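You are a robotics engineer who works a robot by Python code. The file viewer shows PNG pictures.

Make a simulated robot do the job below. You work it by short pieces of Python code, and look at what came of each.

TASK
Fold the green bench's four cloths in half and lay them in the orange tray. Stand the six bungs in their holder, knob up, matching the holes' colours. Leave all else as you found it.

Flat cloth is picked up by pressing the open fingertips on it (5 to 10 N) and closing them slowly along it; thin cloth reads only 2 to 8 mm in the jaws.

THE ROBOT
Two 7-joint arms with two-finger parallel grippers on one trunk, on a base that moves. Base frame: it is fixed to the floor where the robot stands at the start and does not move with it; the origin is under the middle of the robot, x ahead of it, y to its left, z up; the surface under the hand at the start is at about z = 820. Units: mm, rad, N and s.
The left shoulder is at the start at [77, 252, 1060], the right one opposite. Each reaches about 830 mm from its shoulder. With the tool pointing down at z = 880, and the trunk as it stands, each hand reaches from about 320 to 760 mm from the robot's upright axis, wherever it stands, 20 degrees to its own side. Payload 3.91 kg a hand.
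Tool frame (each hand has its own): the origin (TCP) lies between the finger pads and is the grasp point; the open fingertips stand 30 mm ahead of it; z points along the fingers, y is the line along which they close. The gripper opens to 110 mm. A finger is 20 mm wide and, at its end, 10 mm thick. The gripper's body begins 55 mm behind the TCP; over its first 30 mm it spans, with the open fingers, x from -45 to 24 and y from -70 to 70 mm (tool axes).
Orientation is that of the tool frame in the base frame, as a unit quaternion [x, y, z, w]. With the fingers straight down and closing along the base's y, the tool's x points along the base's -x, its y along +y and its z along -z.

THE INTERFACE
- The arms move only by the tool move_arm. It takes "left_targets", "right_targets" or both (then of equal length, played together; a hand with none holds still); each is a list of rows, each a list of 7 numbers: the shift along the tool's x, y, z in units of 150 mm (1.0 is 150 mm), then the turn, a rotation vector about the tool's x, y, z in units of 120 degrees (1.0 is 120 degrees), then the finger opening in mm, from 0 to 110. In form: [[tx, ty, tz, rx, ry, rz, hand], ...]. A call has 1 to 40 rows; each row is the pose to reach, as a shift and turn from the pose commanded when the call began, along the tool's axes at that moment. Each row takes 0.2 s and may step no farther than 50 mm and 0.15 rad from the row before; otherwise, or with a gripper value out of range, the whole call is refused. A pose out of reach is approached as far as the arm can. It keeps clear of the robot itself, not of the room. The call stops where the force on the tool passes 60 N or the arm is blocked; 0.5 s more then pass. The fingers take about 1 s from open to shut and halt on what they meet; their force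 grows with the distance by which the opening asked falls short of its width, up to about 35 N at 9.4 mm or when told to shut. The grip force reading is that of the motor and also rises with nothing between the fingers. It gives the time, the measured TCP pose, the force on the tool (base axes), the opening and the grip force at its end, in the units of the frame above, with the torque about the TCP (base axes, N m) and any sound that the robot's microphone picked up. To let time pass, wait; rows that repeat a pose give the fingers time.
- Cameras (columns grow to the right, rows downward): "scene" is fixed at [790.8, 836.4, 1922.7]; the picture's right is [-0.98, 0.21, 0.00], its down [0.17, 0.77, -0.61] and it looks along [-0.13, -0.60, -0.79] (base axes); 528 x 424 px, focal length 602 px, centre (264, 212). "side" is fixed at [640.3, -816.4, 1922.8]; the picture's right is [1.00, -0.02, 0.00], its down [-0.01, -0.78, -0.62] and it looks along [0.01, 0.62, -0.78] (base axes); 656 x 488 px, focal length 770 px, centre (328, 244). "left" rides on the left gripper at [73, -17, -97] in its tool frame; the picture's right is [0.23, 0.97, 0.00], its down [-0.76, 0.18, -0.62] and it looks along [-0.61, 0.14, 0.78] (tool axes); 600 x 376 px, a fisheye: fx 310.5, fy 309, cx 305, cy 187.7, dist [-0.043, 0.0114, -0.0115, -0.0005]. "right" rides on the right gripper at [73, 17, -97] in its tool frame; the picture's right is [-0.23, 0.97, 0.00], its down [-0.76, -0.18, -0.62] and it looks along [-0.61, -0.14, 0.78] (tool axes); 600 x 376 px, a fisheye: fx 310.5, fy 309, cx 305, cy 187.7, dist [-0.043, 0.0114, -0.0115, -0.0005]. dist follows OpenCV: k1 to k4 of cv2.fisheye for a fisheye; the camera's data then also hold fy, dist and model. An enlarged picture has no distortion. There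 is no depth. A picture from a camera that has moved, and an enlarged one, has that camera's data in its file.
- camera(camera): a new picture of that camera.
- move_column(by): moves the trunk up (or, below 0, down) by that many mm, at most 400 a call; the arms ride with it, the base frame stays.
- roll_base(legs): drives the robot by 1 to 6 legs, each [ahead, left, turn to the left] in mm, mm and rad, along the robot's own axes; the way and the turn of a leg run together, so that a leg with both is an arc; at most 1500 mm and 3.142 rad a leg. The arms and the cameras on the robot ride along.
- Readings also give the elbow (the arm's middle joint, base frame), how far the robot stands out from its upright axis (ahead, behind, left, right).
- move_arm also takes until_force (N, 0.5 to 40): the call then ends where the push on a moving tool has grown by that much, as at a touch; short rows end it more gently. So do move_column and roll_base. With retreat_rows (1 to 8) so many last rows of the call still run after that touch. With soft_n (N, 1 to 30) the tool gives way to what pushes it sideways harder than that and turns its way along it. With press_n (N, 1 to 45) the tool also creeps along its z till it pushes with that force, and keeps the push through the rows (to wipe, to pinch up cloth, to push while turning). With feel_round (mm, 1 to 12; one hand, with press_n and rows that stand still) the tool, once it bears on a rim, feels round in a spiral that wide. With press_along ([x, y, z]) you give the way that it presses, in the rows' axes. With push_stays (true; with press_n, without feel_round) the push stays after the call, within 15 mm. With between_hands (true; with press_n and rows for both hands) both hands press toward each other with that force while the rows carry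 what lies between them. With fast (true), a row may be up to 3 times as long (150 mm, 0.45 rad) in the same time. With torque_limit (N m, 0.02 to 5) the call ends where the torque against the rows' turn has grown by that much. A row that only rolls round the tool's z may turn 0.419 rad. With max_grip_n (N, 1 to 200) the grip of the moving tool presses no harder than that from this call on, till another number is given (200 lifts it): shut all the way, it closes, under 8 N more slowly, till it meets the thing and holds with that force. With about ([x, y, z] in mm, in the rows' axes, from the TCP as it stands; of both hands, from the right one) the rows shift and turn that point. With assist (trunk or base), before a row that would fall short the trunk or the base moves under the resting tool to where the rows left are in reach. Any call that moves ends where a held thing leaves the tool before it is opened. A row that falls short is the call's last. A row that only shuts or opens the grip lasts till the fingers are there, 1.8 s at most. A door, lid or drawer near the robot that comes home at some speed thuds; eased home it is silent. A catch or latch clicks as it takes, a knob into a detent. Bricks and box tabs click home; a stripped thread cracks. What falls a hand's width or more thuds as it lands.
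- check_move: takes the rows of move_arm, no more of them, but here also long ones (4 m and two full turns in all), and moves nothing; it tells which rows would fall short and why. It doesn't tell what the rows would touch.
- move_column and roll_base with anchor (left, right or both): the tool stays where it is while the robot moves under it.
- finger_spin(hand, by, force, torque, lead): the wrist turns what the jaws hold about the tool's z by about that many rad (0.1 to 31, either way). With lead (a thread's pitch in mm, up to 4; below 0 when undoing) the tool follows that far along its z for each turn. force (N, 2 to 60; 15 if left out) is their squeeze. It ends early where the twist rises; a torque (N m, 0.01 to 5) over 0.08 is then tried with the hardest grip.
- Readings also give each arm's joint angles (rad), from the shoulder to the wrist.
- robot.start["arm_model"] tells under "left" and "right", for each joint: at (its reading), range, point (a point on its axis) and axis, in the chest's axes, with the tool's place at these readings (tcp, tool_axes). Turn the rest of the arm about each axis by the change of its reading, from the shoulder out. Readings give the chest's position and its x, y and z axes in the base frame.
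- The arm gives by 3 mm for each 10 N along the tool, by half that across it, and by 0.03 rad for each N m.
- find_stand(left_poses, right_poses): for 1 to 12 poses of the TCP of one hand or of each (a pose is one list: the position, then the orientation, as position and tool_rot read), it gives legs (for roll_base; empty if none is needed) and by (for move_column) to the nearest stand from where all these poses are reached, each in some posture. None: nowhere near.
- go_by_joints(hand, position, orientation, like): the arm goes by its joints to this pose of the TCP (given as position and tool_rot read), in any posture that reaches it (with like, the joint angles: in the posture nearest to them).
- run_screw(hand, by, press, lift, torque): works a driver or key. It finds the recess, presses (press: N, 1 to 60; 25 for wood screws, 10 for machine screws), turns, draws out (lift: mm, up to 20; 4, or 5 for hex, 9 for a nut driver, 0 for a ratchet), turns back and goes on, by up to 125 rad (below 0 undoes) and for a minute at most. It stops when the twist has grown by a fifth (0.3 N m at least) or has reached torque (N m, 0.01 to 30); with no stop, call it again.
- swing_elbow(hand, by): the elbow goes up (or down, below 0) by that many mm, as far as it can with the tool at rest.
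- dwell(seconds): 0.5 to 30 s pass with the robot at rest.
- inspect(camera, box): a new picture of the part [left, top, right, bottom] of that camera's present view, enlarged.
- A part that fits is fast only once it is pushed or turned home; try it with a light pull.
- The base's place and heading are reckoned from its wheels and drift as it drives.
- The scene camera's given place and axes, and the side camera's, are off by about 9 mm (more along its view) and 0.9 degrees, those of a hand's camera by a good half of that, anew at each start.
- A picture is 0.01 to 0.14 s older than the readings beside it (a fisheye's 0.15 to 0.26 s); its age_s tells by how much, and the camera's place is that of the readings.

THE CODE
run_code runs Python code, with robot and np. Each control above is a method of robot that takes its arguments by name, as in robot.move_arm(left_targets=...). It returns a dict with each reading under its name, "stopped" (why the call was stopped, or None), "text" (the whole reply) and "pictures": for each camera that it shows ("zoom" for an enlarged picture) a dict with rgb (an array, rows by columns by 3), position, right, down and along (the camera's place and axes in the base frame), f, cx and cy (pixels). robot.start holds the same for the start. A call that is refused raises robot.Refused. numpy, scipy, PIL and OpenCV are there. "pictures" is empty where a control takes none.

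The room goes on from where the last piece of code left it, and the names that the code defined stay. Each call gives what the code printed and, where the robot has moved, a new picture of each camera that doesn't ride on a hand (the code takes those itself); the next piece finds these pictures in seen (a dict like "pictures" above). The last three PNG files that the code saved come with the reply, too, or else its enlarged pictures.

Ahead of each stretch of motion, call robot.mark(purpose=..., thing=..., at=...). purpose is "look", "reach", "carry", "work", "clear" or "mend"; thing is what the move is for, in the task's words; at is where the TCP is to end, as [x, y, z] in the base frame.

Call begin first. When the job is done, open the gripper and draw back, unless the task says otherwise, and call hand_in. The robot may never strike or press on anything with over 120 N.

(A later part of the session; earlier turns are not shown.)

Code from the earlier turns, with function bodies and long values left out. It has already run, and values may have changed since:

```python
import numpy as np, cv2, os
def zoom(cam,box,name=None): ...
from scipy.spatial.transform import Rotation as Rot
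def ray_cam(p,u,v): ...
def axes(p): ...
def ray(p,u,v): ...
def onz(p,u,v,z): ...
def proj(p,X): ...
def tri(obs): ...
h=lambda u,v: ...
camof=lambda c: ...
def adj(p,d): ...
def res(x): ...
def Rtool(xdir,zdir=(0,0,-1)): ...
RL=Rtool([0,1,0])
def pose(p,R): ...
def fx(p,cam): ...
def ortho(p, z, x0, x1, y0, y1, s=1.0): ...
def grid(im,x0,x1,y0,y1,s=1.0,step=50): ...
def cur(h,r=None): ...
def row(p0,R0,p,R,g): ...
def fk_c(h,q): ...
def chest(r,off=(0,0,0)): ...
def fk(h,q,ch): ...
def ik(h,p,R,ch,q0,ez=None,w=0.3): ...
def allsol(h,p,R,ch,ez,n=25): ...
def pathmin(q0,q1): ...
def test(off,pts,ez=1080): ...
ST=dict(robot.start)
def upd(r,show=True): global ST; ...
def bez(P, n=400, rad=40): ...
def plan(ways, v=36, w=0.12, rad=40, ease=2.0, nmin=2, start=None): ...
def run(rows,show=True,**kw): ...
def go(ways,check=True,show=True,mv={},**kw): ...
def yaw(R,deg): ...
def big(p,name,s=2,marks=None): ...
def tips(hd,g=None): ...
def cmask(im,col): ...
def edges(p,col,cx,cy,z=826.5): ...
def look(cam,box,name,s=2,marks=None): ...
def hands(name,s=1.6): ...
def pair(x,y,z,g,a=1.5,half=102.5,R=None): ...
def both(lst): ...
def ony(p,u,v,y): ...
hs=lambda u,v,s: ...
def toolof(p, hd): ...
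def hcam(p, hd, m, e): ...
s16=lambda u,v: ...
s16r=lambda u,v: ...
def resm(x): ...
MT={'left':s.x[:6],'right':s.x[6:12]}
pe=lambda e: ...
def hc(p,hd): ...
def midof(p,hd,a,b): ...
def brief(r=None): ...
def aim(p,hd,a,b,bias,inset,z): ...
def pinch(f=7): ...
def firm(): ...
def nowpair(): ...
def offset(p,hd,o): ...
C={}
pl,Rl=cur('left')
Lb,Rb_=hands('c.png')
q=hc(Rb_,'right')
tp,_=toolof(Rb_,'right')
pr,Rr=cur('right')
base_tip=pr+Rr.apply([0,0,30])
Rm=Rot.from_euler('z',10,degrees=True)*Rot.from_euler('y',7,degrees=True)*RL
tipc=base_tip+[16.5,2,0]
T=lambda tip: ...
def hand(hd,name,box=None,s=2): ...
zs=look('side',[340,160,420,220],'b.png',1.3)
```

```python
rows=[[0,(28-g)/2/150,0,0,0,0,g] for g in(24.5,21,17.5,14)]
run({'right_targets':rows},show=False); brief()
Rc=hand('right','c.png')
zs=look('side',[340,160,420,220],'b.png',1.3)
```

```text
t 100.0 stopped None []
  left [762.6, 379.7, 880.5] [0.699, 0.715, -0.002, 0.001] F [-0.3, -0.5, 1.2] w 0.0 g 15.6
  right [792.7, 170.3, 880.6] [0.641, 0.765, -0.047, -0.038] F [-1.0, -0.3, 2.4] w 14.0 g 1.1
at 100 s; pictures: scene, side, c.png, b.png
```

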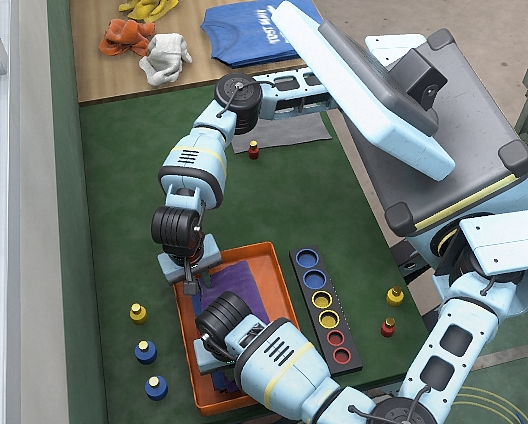

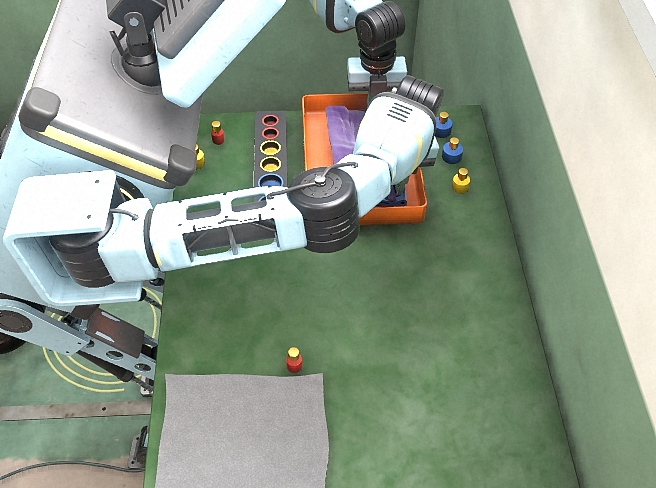

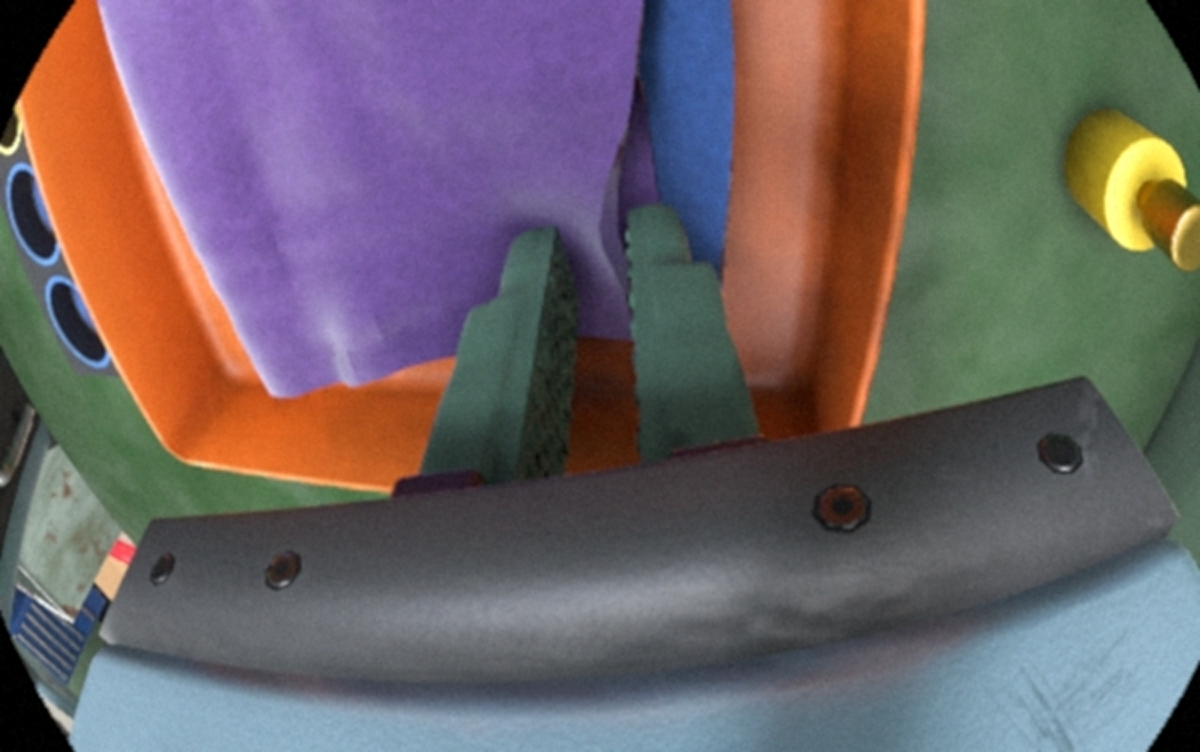

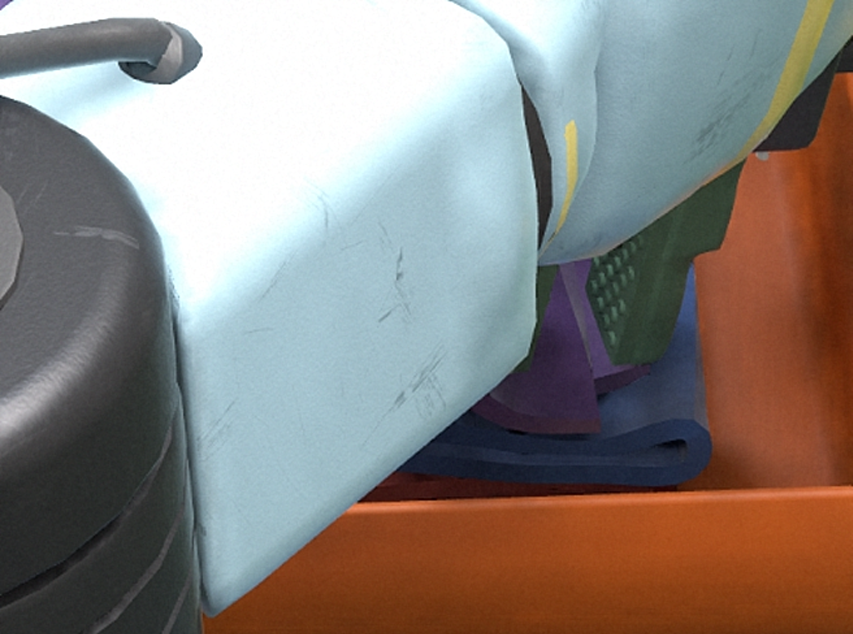

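```python
pl,Rl=cur('left');pr,Rr=cur('right')
robot.mark(purpose='clear',thing='purple cloth',at=[656,12,945])
go({'left':[(pl+[0,0,28],Rl,0)],'right':[(pr+[1,0,28],Rr,14)]},v=9,ease=1,show=False)
robot.mark(purpose='reach',thing='grey cloth',at=[515,-326,880])
w=both([(750,262,955,20),(656,12,948,50,dict(a=-0.9))])
go(w,v=36,rad=35,ease=2,show=False); brief()
zc=look('scene',[170,245,310,405],'a.png',2)
zs=look('side',[300,95,430,225],'b.png',1.5)
```

```text
t 104.3 stopped None []
  left [658.4, 114.4, 946.3] [0.713, 0.701, 0.0, 0.0] F [0.0, 0.0, 0.3] w 49.0 g 0.1
  right [654.0, -91.0, 949.6] [0.713, 0.701, 0.0, -0.002] F [0.3, -0.5, 0.2] w 48.8 g 0.0
at 104 s; pictures: scene, side, a.png, b.png
```

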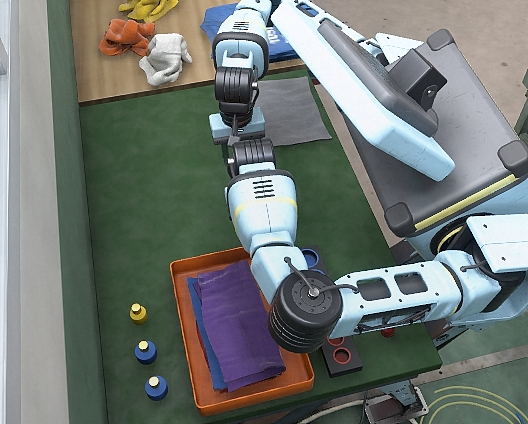

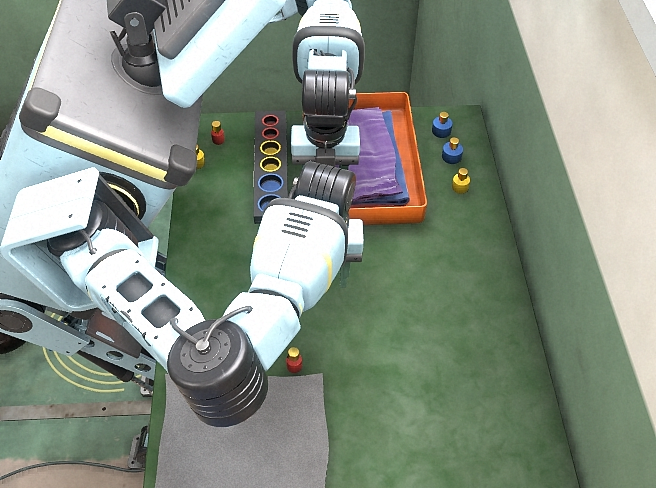

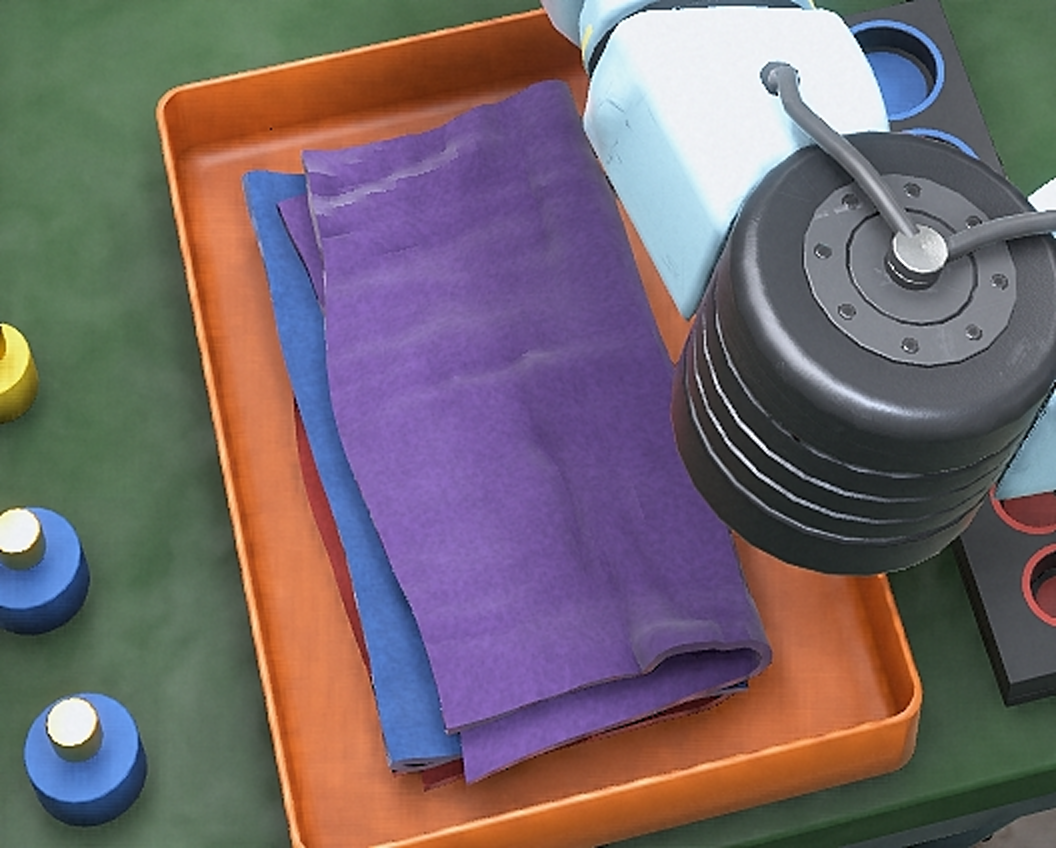

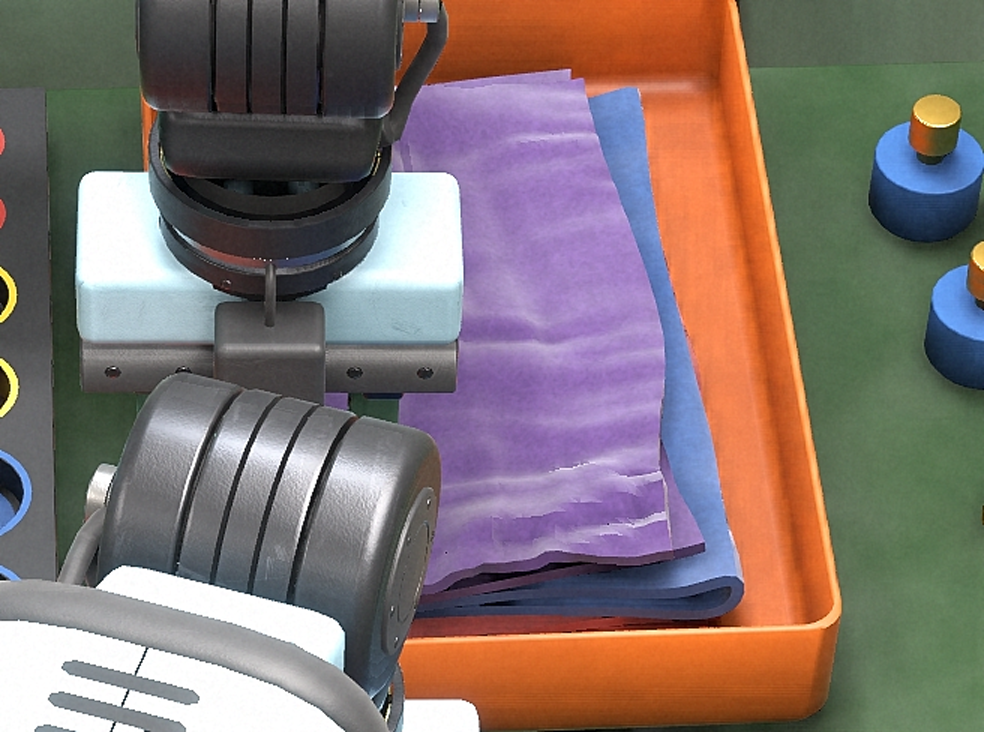

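```python
for nm,a,b in(('lowN',(467,779),(570,69)),('upN',(446,727),(584,79)),('lowS',(277,204),(704,544)),('upS',(302,151),(671,551))):
    C[nm],e=tri([(zc,*hs(*a,2)),(zs,*hs(*b,1.5))]); print(nm,C[nm],e)
print(C['upN']-C['lowN'],C['upS']-C['lowS'])
print('foldN',onz(zc,*hs(771,655,2),858),'foldS',onz(zc,*hs(567,83,2),860),'blue fold S',onz(zs,*hs(743,590,1.5),842))
upd(robot.roll_base(legs=[[-137,-336,0]]),False); brief(); print(ST['robot x, y, heading'])
go(both([(515,-327,882,50,dict(a=-0.9))]),v=26,ease=1.5,show=False); brief()
zc=look('scene',[200,50,360,190],'b.png',2,tips('left')+tips('right'))
La,Ra=hands('c.png')
```

```text
lowN [768.7 412.4 850.3] [0.1, 0.1]
upN [772.5 396.2 859.5] [0.1, 0.1]
lowS [799.4 169.7 853. ] [0.3, 0.3]
upS [786.3 155.5 865.1] [0.2, 0.2]
[  3.8 -16.2   9.3] [-13.1 -14.2  12.1]
foldN [656.  394.6 858. ] foldS [678.6 143.8 860. ] blue fold S [812.3 158.6 842. ]
t 107.9 stopped None []
  left [514.8, -226.0, 946.1] [0.715, 0.7, 0.0, 0.0] F [-0.3, -0.1, 0.3] w 49.0 g 0.0
  right [510.4, -430.9, 950.0] [0.716, 0.698, 0.0, -0.003] F [-0.2, -0.4, -0.3] w 48.8 g 0.0
[100.6, -204.5, -0.01]
t 109.4 stopped None []
  left [516.6, -226.0, 879.6] [0.712, 0.702, -0.001, -0.001] F [-0.4, -0.2, 0.3] w 49.0 g 0.0
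  right [513.0, -430.4, 883.3] [0.713, 0.702, 0.0, 0.001] F [0.1, -0.6, 0.4] w 48.8 g 0.0
at 109 s; pictures: scene, side, b.png, c.png
```

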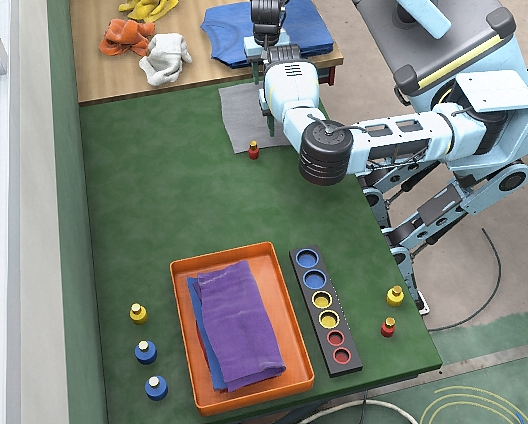

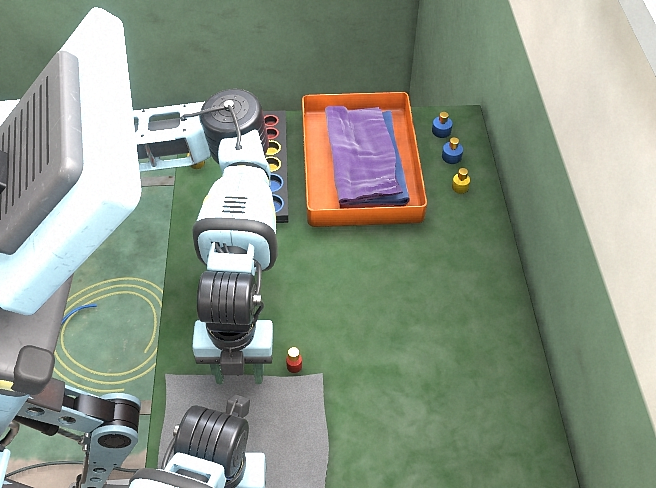

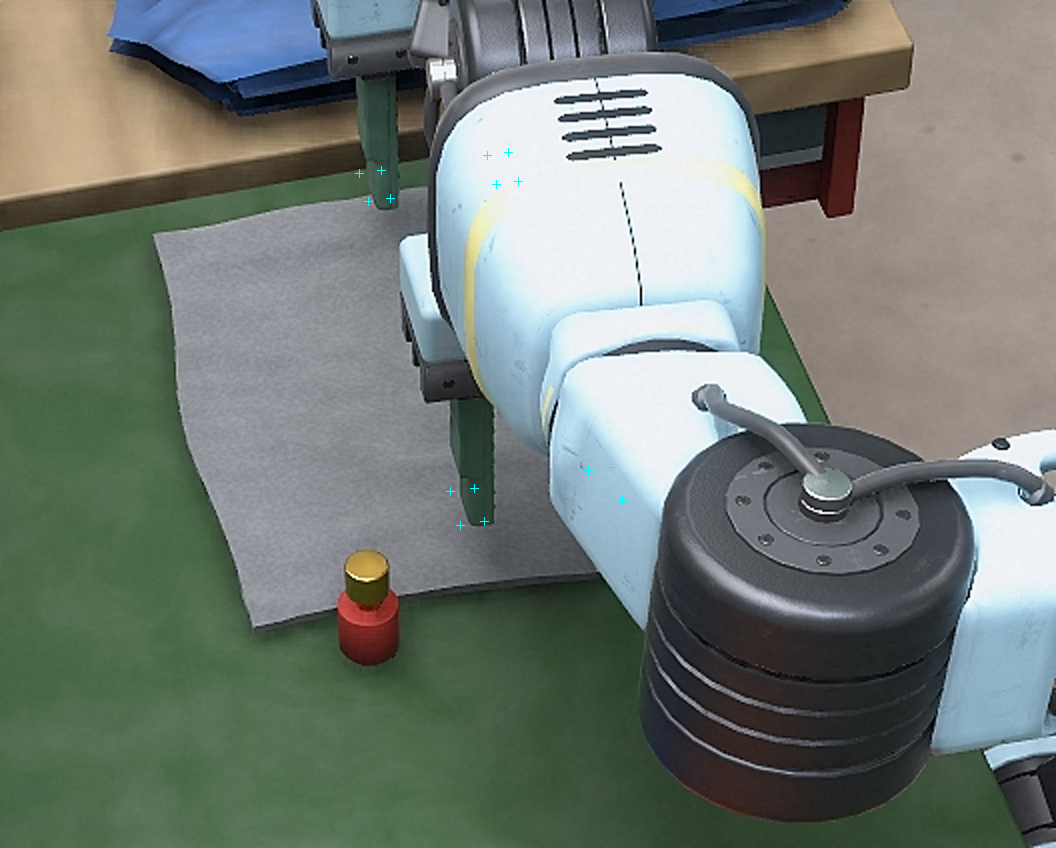

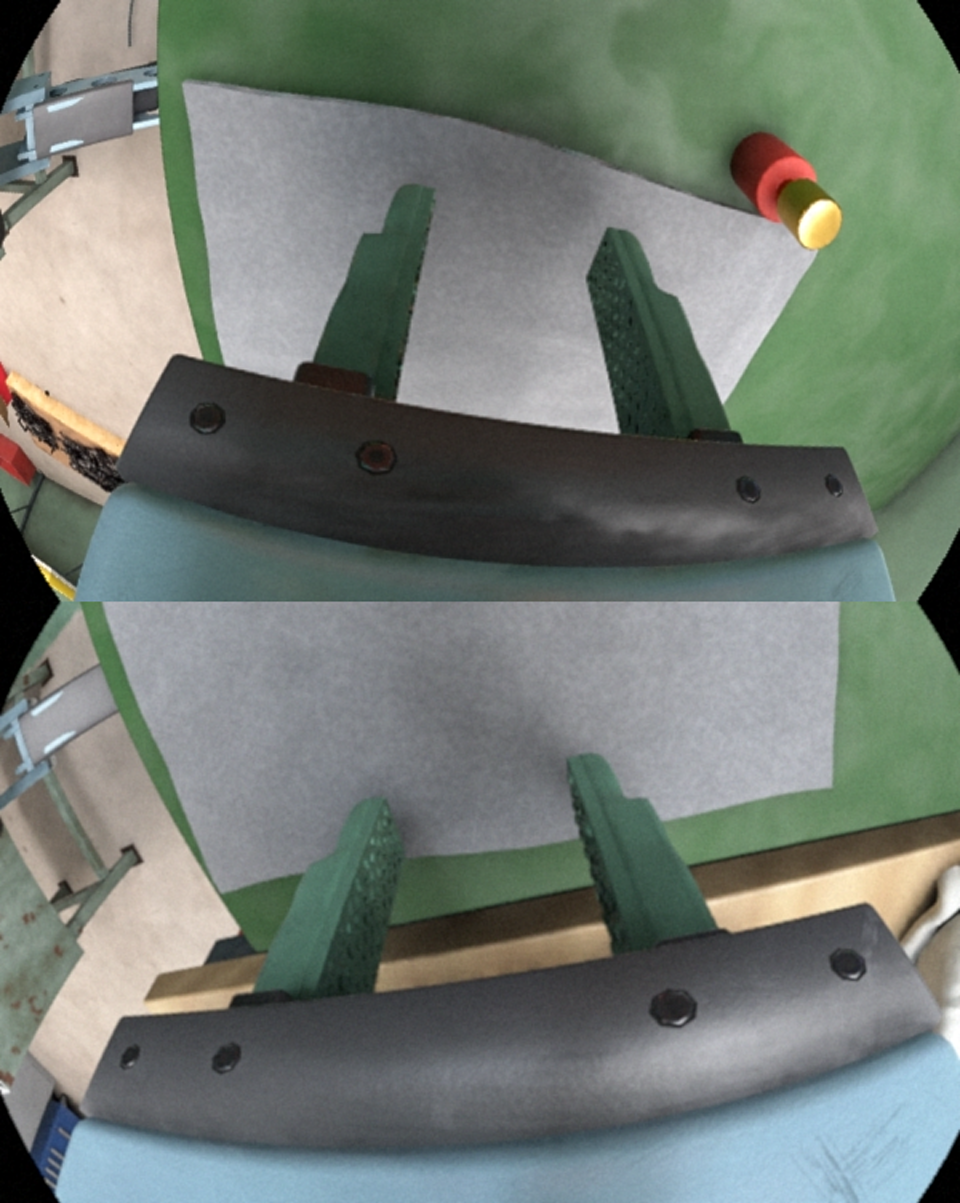

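```python
ZT={'left':824.,'right':827.}
def aim(p,hd,a,b,bias,inset,z):
    tp,R=toolof(p,hd); q=hc(p,hd); A=onz(q,*a,ZT[hd]);B=onz(q,*b,ZT[hd]); m=(A+B)/2
    ex=B-A; L=np.linalg.norm(ex); ex/=L; ey=np.array([-ex[1],ex[0],0])
    t=m+ex*bias+ey*inset; d=t-tp; out=cur(hd)[0]+d; out[2]=z; print(hd,A,B,'len %.1f'%L,'now bias %.1f inset %.1f'%((tp-m)@ex,(tp-m)@ey),'shift',d[:2],'->',out); return out
pl=aim(La,'left',s16(183,81),s16(828,236),-2.5,-25,858); pr=aim(Ra,'right',s16r(222,893),s16r(832,787),-2.5,24,862)
Rp=yaw(RL,-1.1)
robot.mark(purpose='reach',thing='grey cloth',at=[float(a) for a in pl])
go({'left':[(pl,Rp,50)],'right':[(pr,Rp,50)]},v=14,ease=1,show=False); brief()
robot.mark(purpose='work',thing='grey cloth',at=[float(pl[0]),float(pl[1]),853])
pinch(); brief()
if min(ST['left_grasp_force'],ST['right_grasp_force'])<20: firm()
Lb,Rb_=hands('c.png');
```

```text
left [ 391.3 -198.5  824. ] [ 650.4 -204.9  824. ] len 259.2 now bias -5.1 inset -24.1 shift [ 2.6 -0.9] -> [ 519.2 -226.9  858. ]
right [ 389.  -453.2  827. ] [ 650.8 -461.3  827. ] len 261.9 now bias -8.7 inset 25.4 shift [ 6.1 -1.6] -> [ 519.1 -432.   862. ]
t 110.4 stopped None []
  left [519.4, -226.2, 858.6] [0.715, 0.699, 0.0, 0.0] F [-0.3, -0.1, 0.6] w 49.0 g 0.0
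  right [519.3, -431.6, 862.0] [0.713, 0.702, 0.0, 0.001] F [0.3, -0.3, 0.2] w 48.8 g 0.2
t 118.3 stopped None []
  left [519.6, -226.3, 852.5] [0.714, 0.7, 0.001, 0.003] F [1.3, -0.3, 7.2] w 7.0 g 8.2
  right [519.2, -431.3, 855.5] [0.714, 0.7, 0.001, 0.001] F [0.8, 0.9, 6.9] w 6.5 g 5.8
t 119.5 stopped None []
  left [520.1, -226.3, 852.5] [0.713, 0.701, 0.0, 0.003] F [2.0, -0.4, 7.0] w 4.5 g 34.7
  right [519.7, -431.5, 855.4] [0.714, 0.7, 0.002, -0.003] F [0.0, 1.0, 6.9] w 4.2 g 35.3
at 119 s; pictures: scene, side, c.png
```

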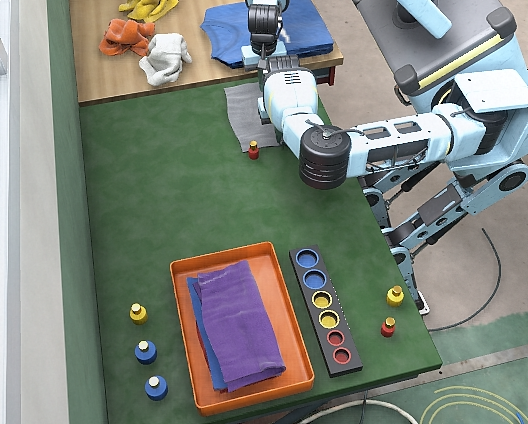

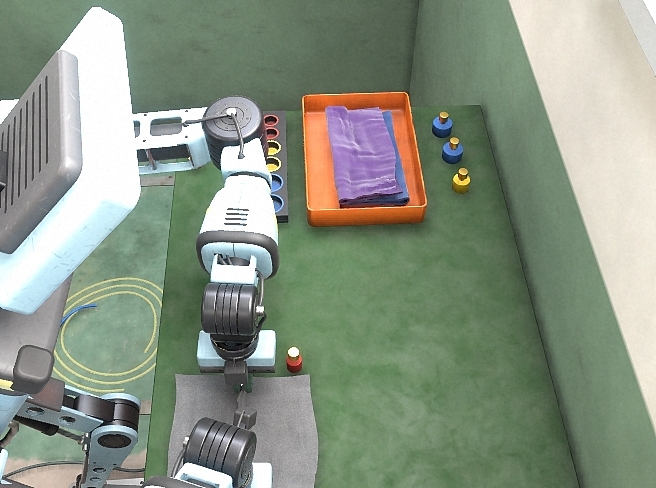

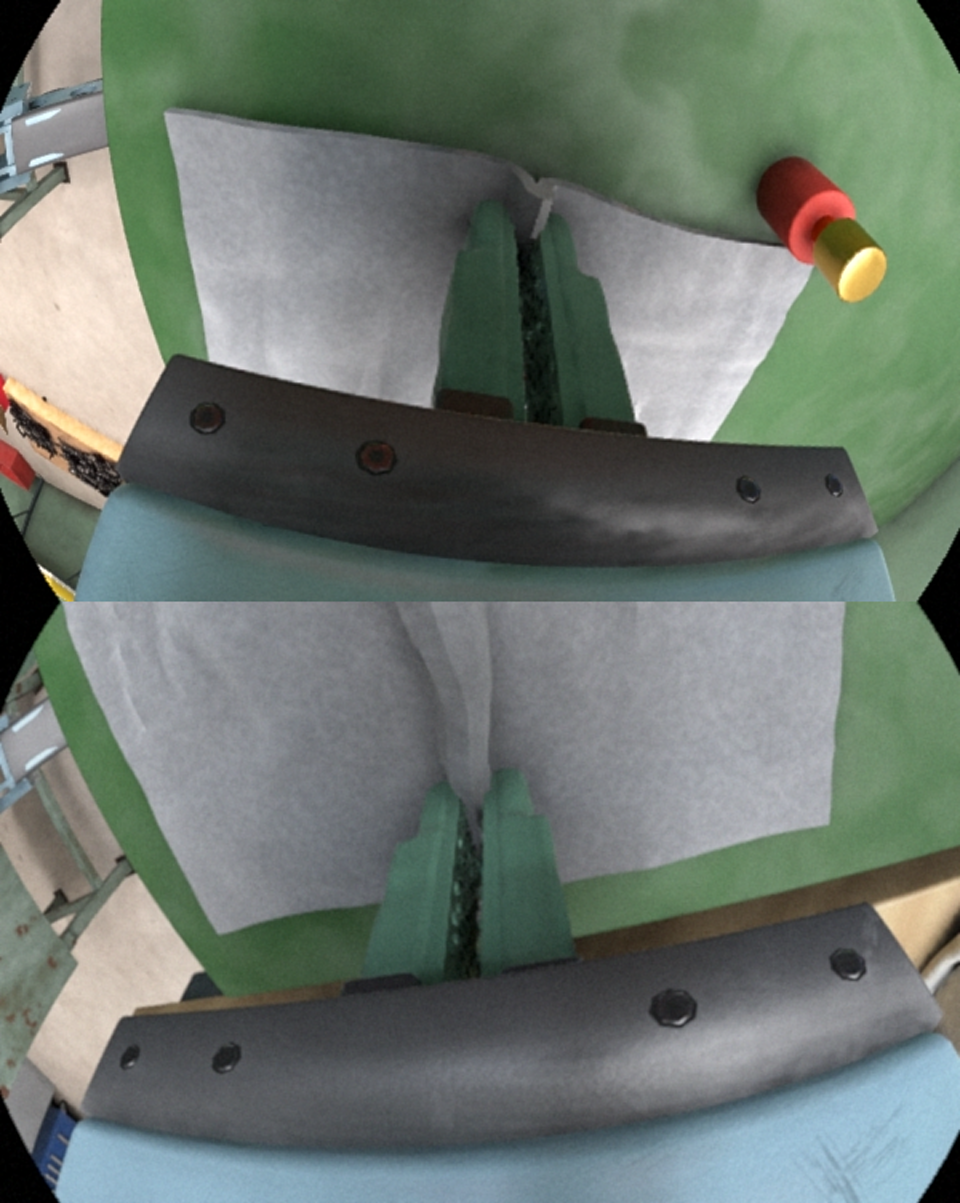

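```python
c,hf,an=nowpair(); print(c,hf,an); H=dict(half=hf)
robot.mark(purpose='work',thing='grey cloth',at=[520,-70,1048])
go(both([(c[0],c[1]-8,900,0,dict(a=an,**H)),(c[0],c[1]-6,1010,0,dict(a=an,**H)),(520,c[1]+40,1048,0,dict(a=1,**H)),(520,-68,1048,0,dict(a=3,**H))]),v=24,rad=40,ease=2.5,show=False); brief()
assert all(2<ST[hd+'_gripper_width']<8 for hd in('left','right'))
robot.mark(purpose='carry',thing='grey cloth',at=[675,272,1048])
upd(robot.roll_base(legs=[[151,345,0.01]]),False); brief(); print(ST['robot x, y, heading'])
zc=look('scene',[140,200,360,420],'b.png',1.8,tips('left')+tips('right'))
La,Ra=hands('c.png');
```

```text
[ 519.9 -328.9  854. ] 102.6001949315887 -0.11168753789795906
t 124.0 stopped None []
  left [515.6, 33.6, 1044.3] [0.69, 0.724, 0.001, -0.003] F [-0.6, -0.4, 0.3] w 4.5 g 34.9
  right [524.2, -169.2, 1045.2] [0.687, 0.727, -0.001, 0.002] F [0.3, -0.6, -0.3] w 4.2 g 35.1
t 131.7 stopped stopped in leg 1: the robot was blocked (the scanner: something stands in the base's way); the commanded pose is now the measured one []
  left [658.7, 366.5, 1044.3] [0.688, 0.726, 0.001, -0.002] F [-0.2, -0.1, 0.2] w 4.5 g 35.6
  right [669.4, 163.5, 1044.6] [0.685, 0.728, -0.002, 0.002] F [0.1, -0.2, -0.3] w 4.2 g 34.8
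[244.4, 127.9, -0.004]
at 132 s; pictures: scene, side, b.png, c.png
```

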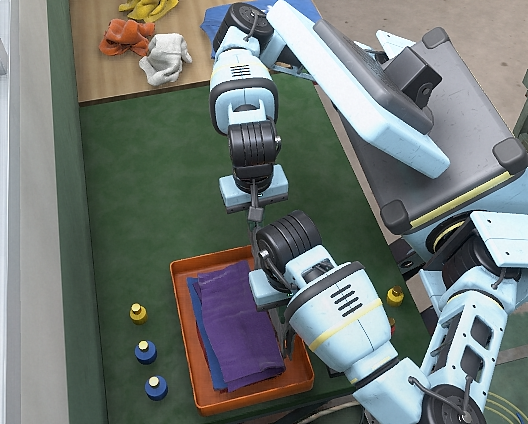

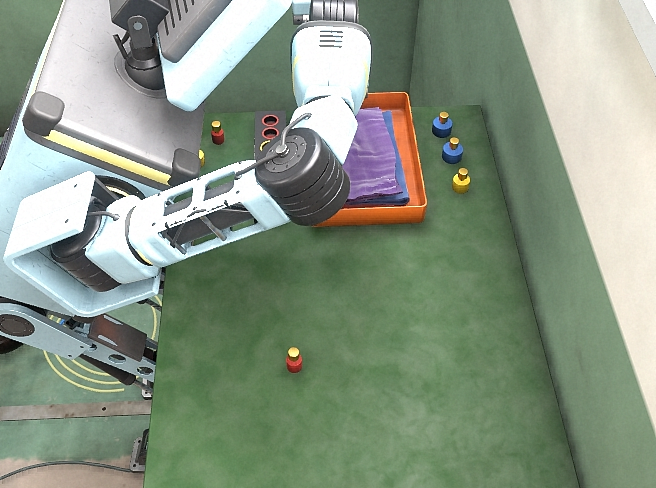

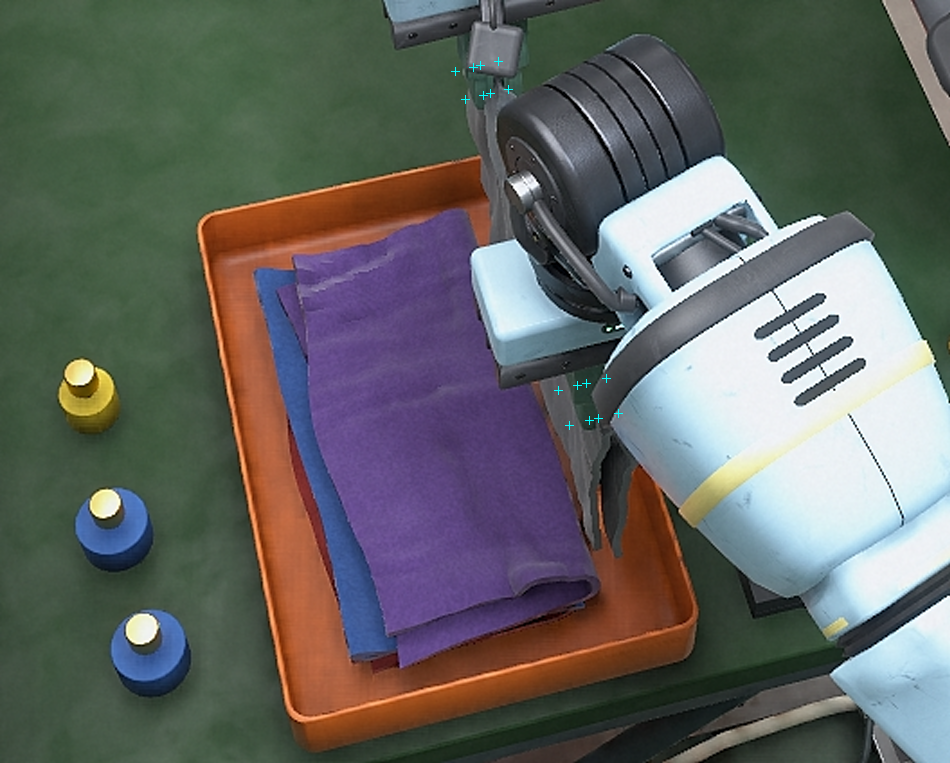

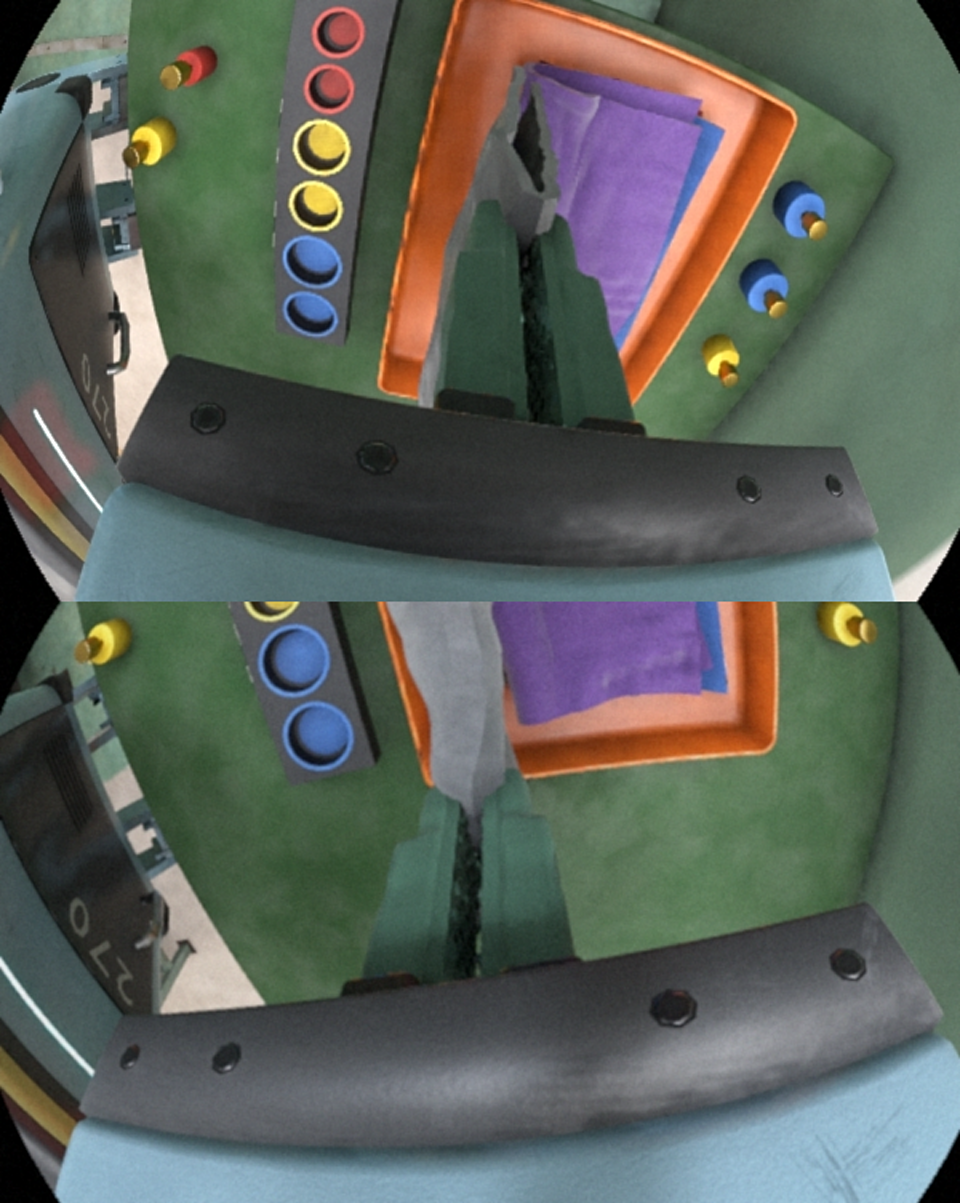

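```python
print(ST['chest position'],ST['chest axes'],ST['trunk travel left (down, up)'])
el=offset(La,'left',dict(hR1=s16(338,32),hR2=s16(329,89),hY1=s16(322,147),hY2=s16(315,205),hB1=s16(312,260),hB2=s16(309,314),b1=s16(817,229),b2=s16(778,309),y2=s16(729,379),r1=s16(171,76),y1=s16(131,157)))
er=offset(Ra,'right',dict(hB1=s16r(294,660),hB2=s16r(318,737),trSE=s16r(771,748),y2=s16r(868,631),y1=s16r(83,653)))
e=(el[:2]+er[:2])/2; assert np.abs(e).max()<25
G=dict(a=3.5,half=hf)
yy=273.5-e[1]
robot.mark(purpose='carry',thing='grey cloth',at=[786-e[0],yy,906])
go(both([(675-e[0],yy,1016,0,G),(733-e[0],yy,957,0,G),(786-e[0],yy,906,0,G)]),v=18,rad=25,show=False); brief()
zc=look('scene',[140,200,360,420],'b.png',1.8)
hands('c.png');
```

```text
[307.9, 126.8, 1070.4] [[0.8443, -0.0021, -0.5358], [0.0025, 1.0, 0.0], [0.5358, -0.0013, 0.8443]] [-322.0, 192.0]
left true-told [-4.8  3.7  0.7 -0.   0.3  0.3] rms 0.43
right true-told [-7.8  7.8 -4.5  0.1  0.2  0.6] rms 0.64
t 134.7 stopped None []
  left [785.9, 369.7, 904.2] [0.685, 0.729, -0.001, 0.0] F [-0.4, 0.1, 0.6] w 4.5 g 35.1
  right [798.3, 164.9, 907.8] [0.686, 0.728, 0.001, -0.001] F [0.0, -0.4, 0.3] w 4.2 g 34.7
at 135 s; pictures: scene, side, b.png, c.png
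```

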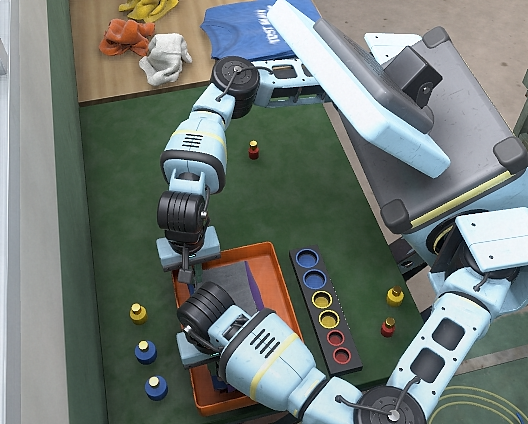

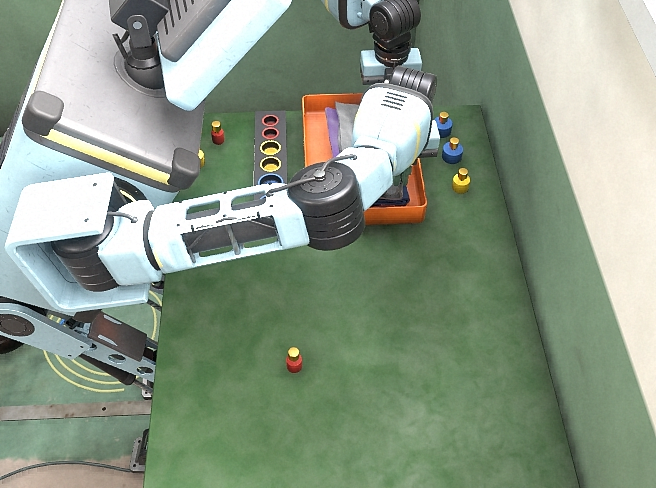

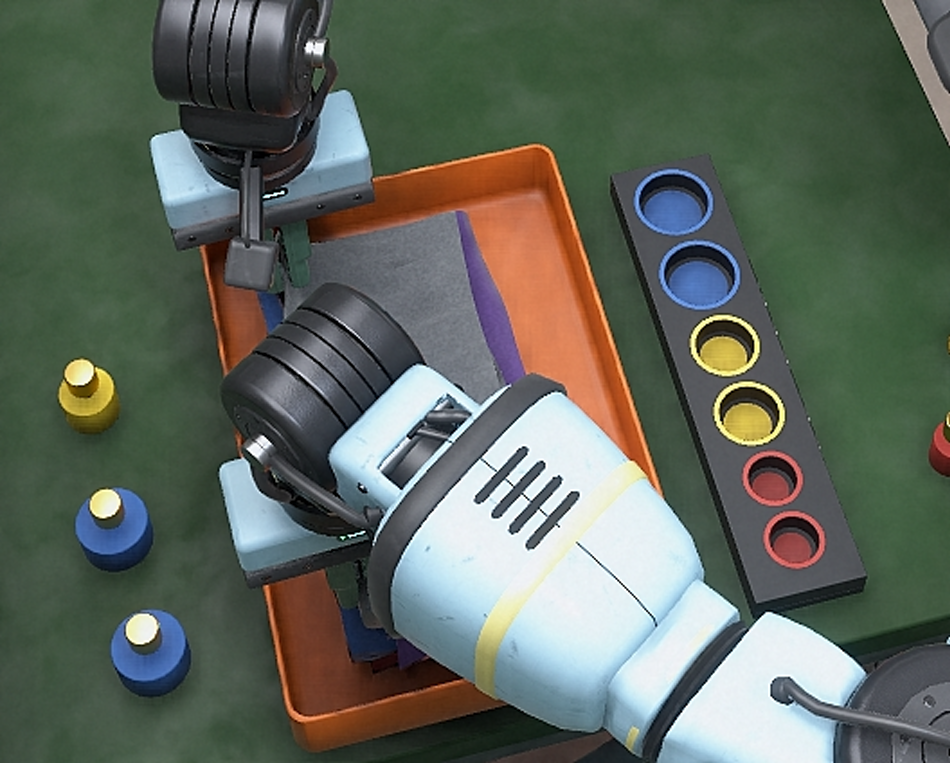

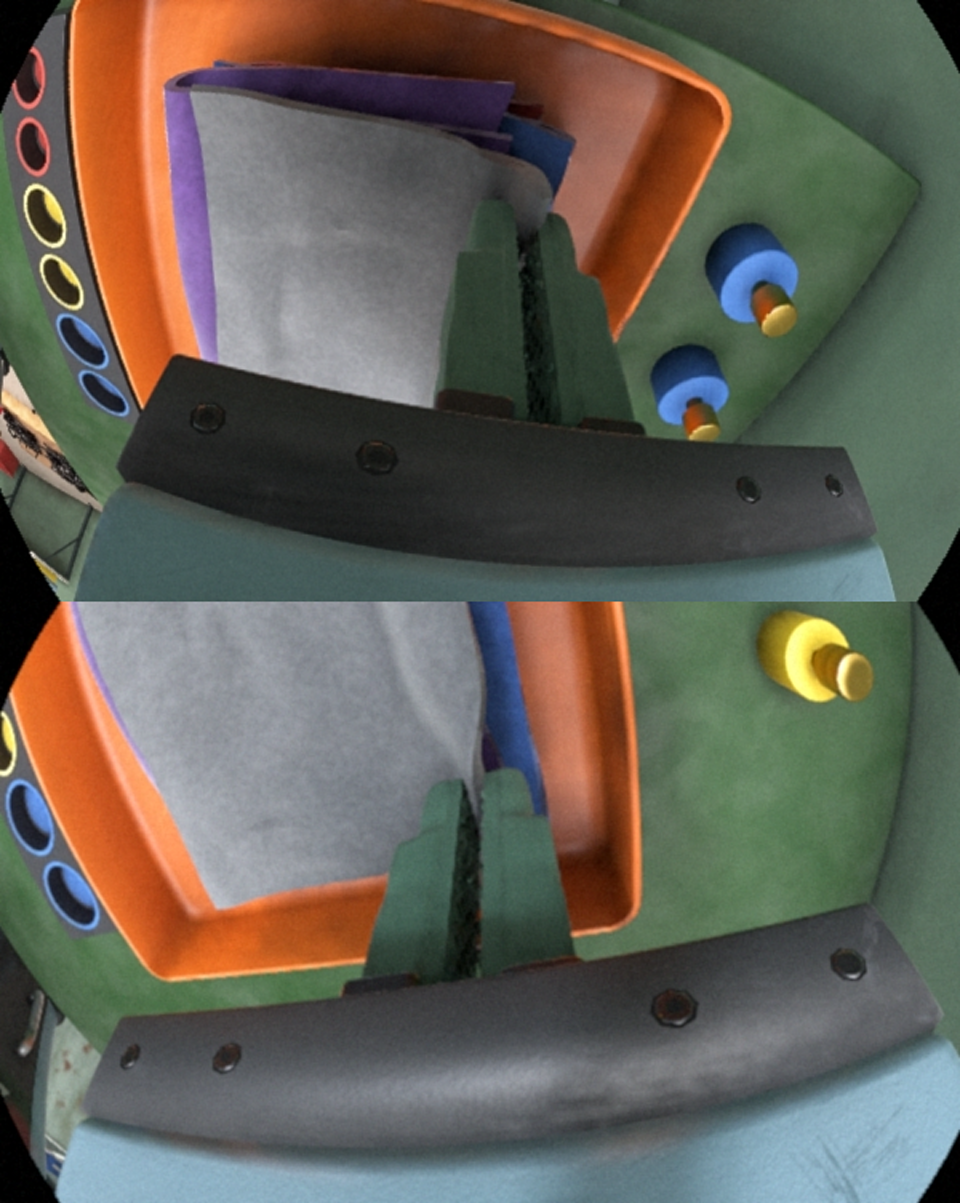

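```python
robot.mark(purpose='clear',thing='grey cloth',at=[810,268,940])
go(both([(794-e[0],yy,908,20,G),(801-e[0],yy,913,30,G),(804-e[0],yy,940,34,G)]),v=7,rad=6,ease=1,show=False); brief()
zb=look('side',[420,100,490,200],'a.png',2)
zh=look('side',[240,108,300,188],'b.png',2)
zh2=look('scene',[280,240,370,380],'c.png',2.3)
```

```text
t 136.9 stopped None []
  left [804.0, 370.4, 937.9] [0.685, 0.729, 0.002, -0.002] F [-0.4, -0.4, 0.2] w 33.5 g 0.0
  right [817.1, 166.0, 942.5] [0.683, 0.73, 0.0, -0.001] F [0.1, -0.6, -0.1] w 34.5 g 0.1
at 137 s; pictures: scene, side, a.png, b.png, c.png
```

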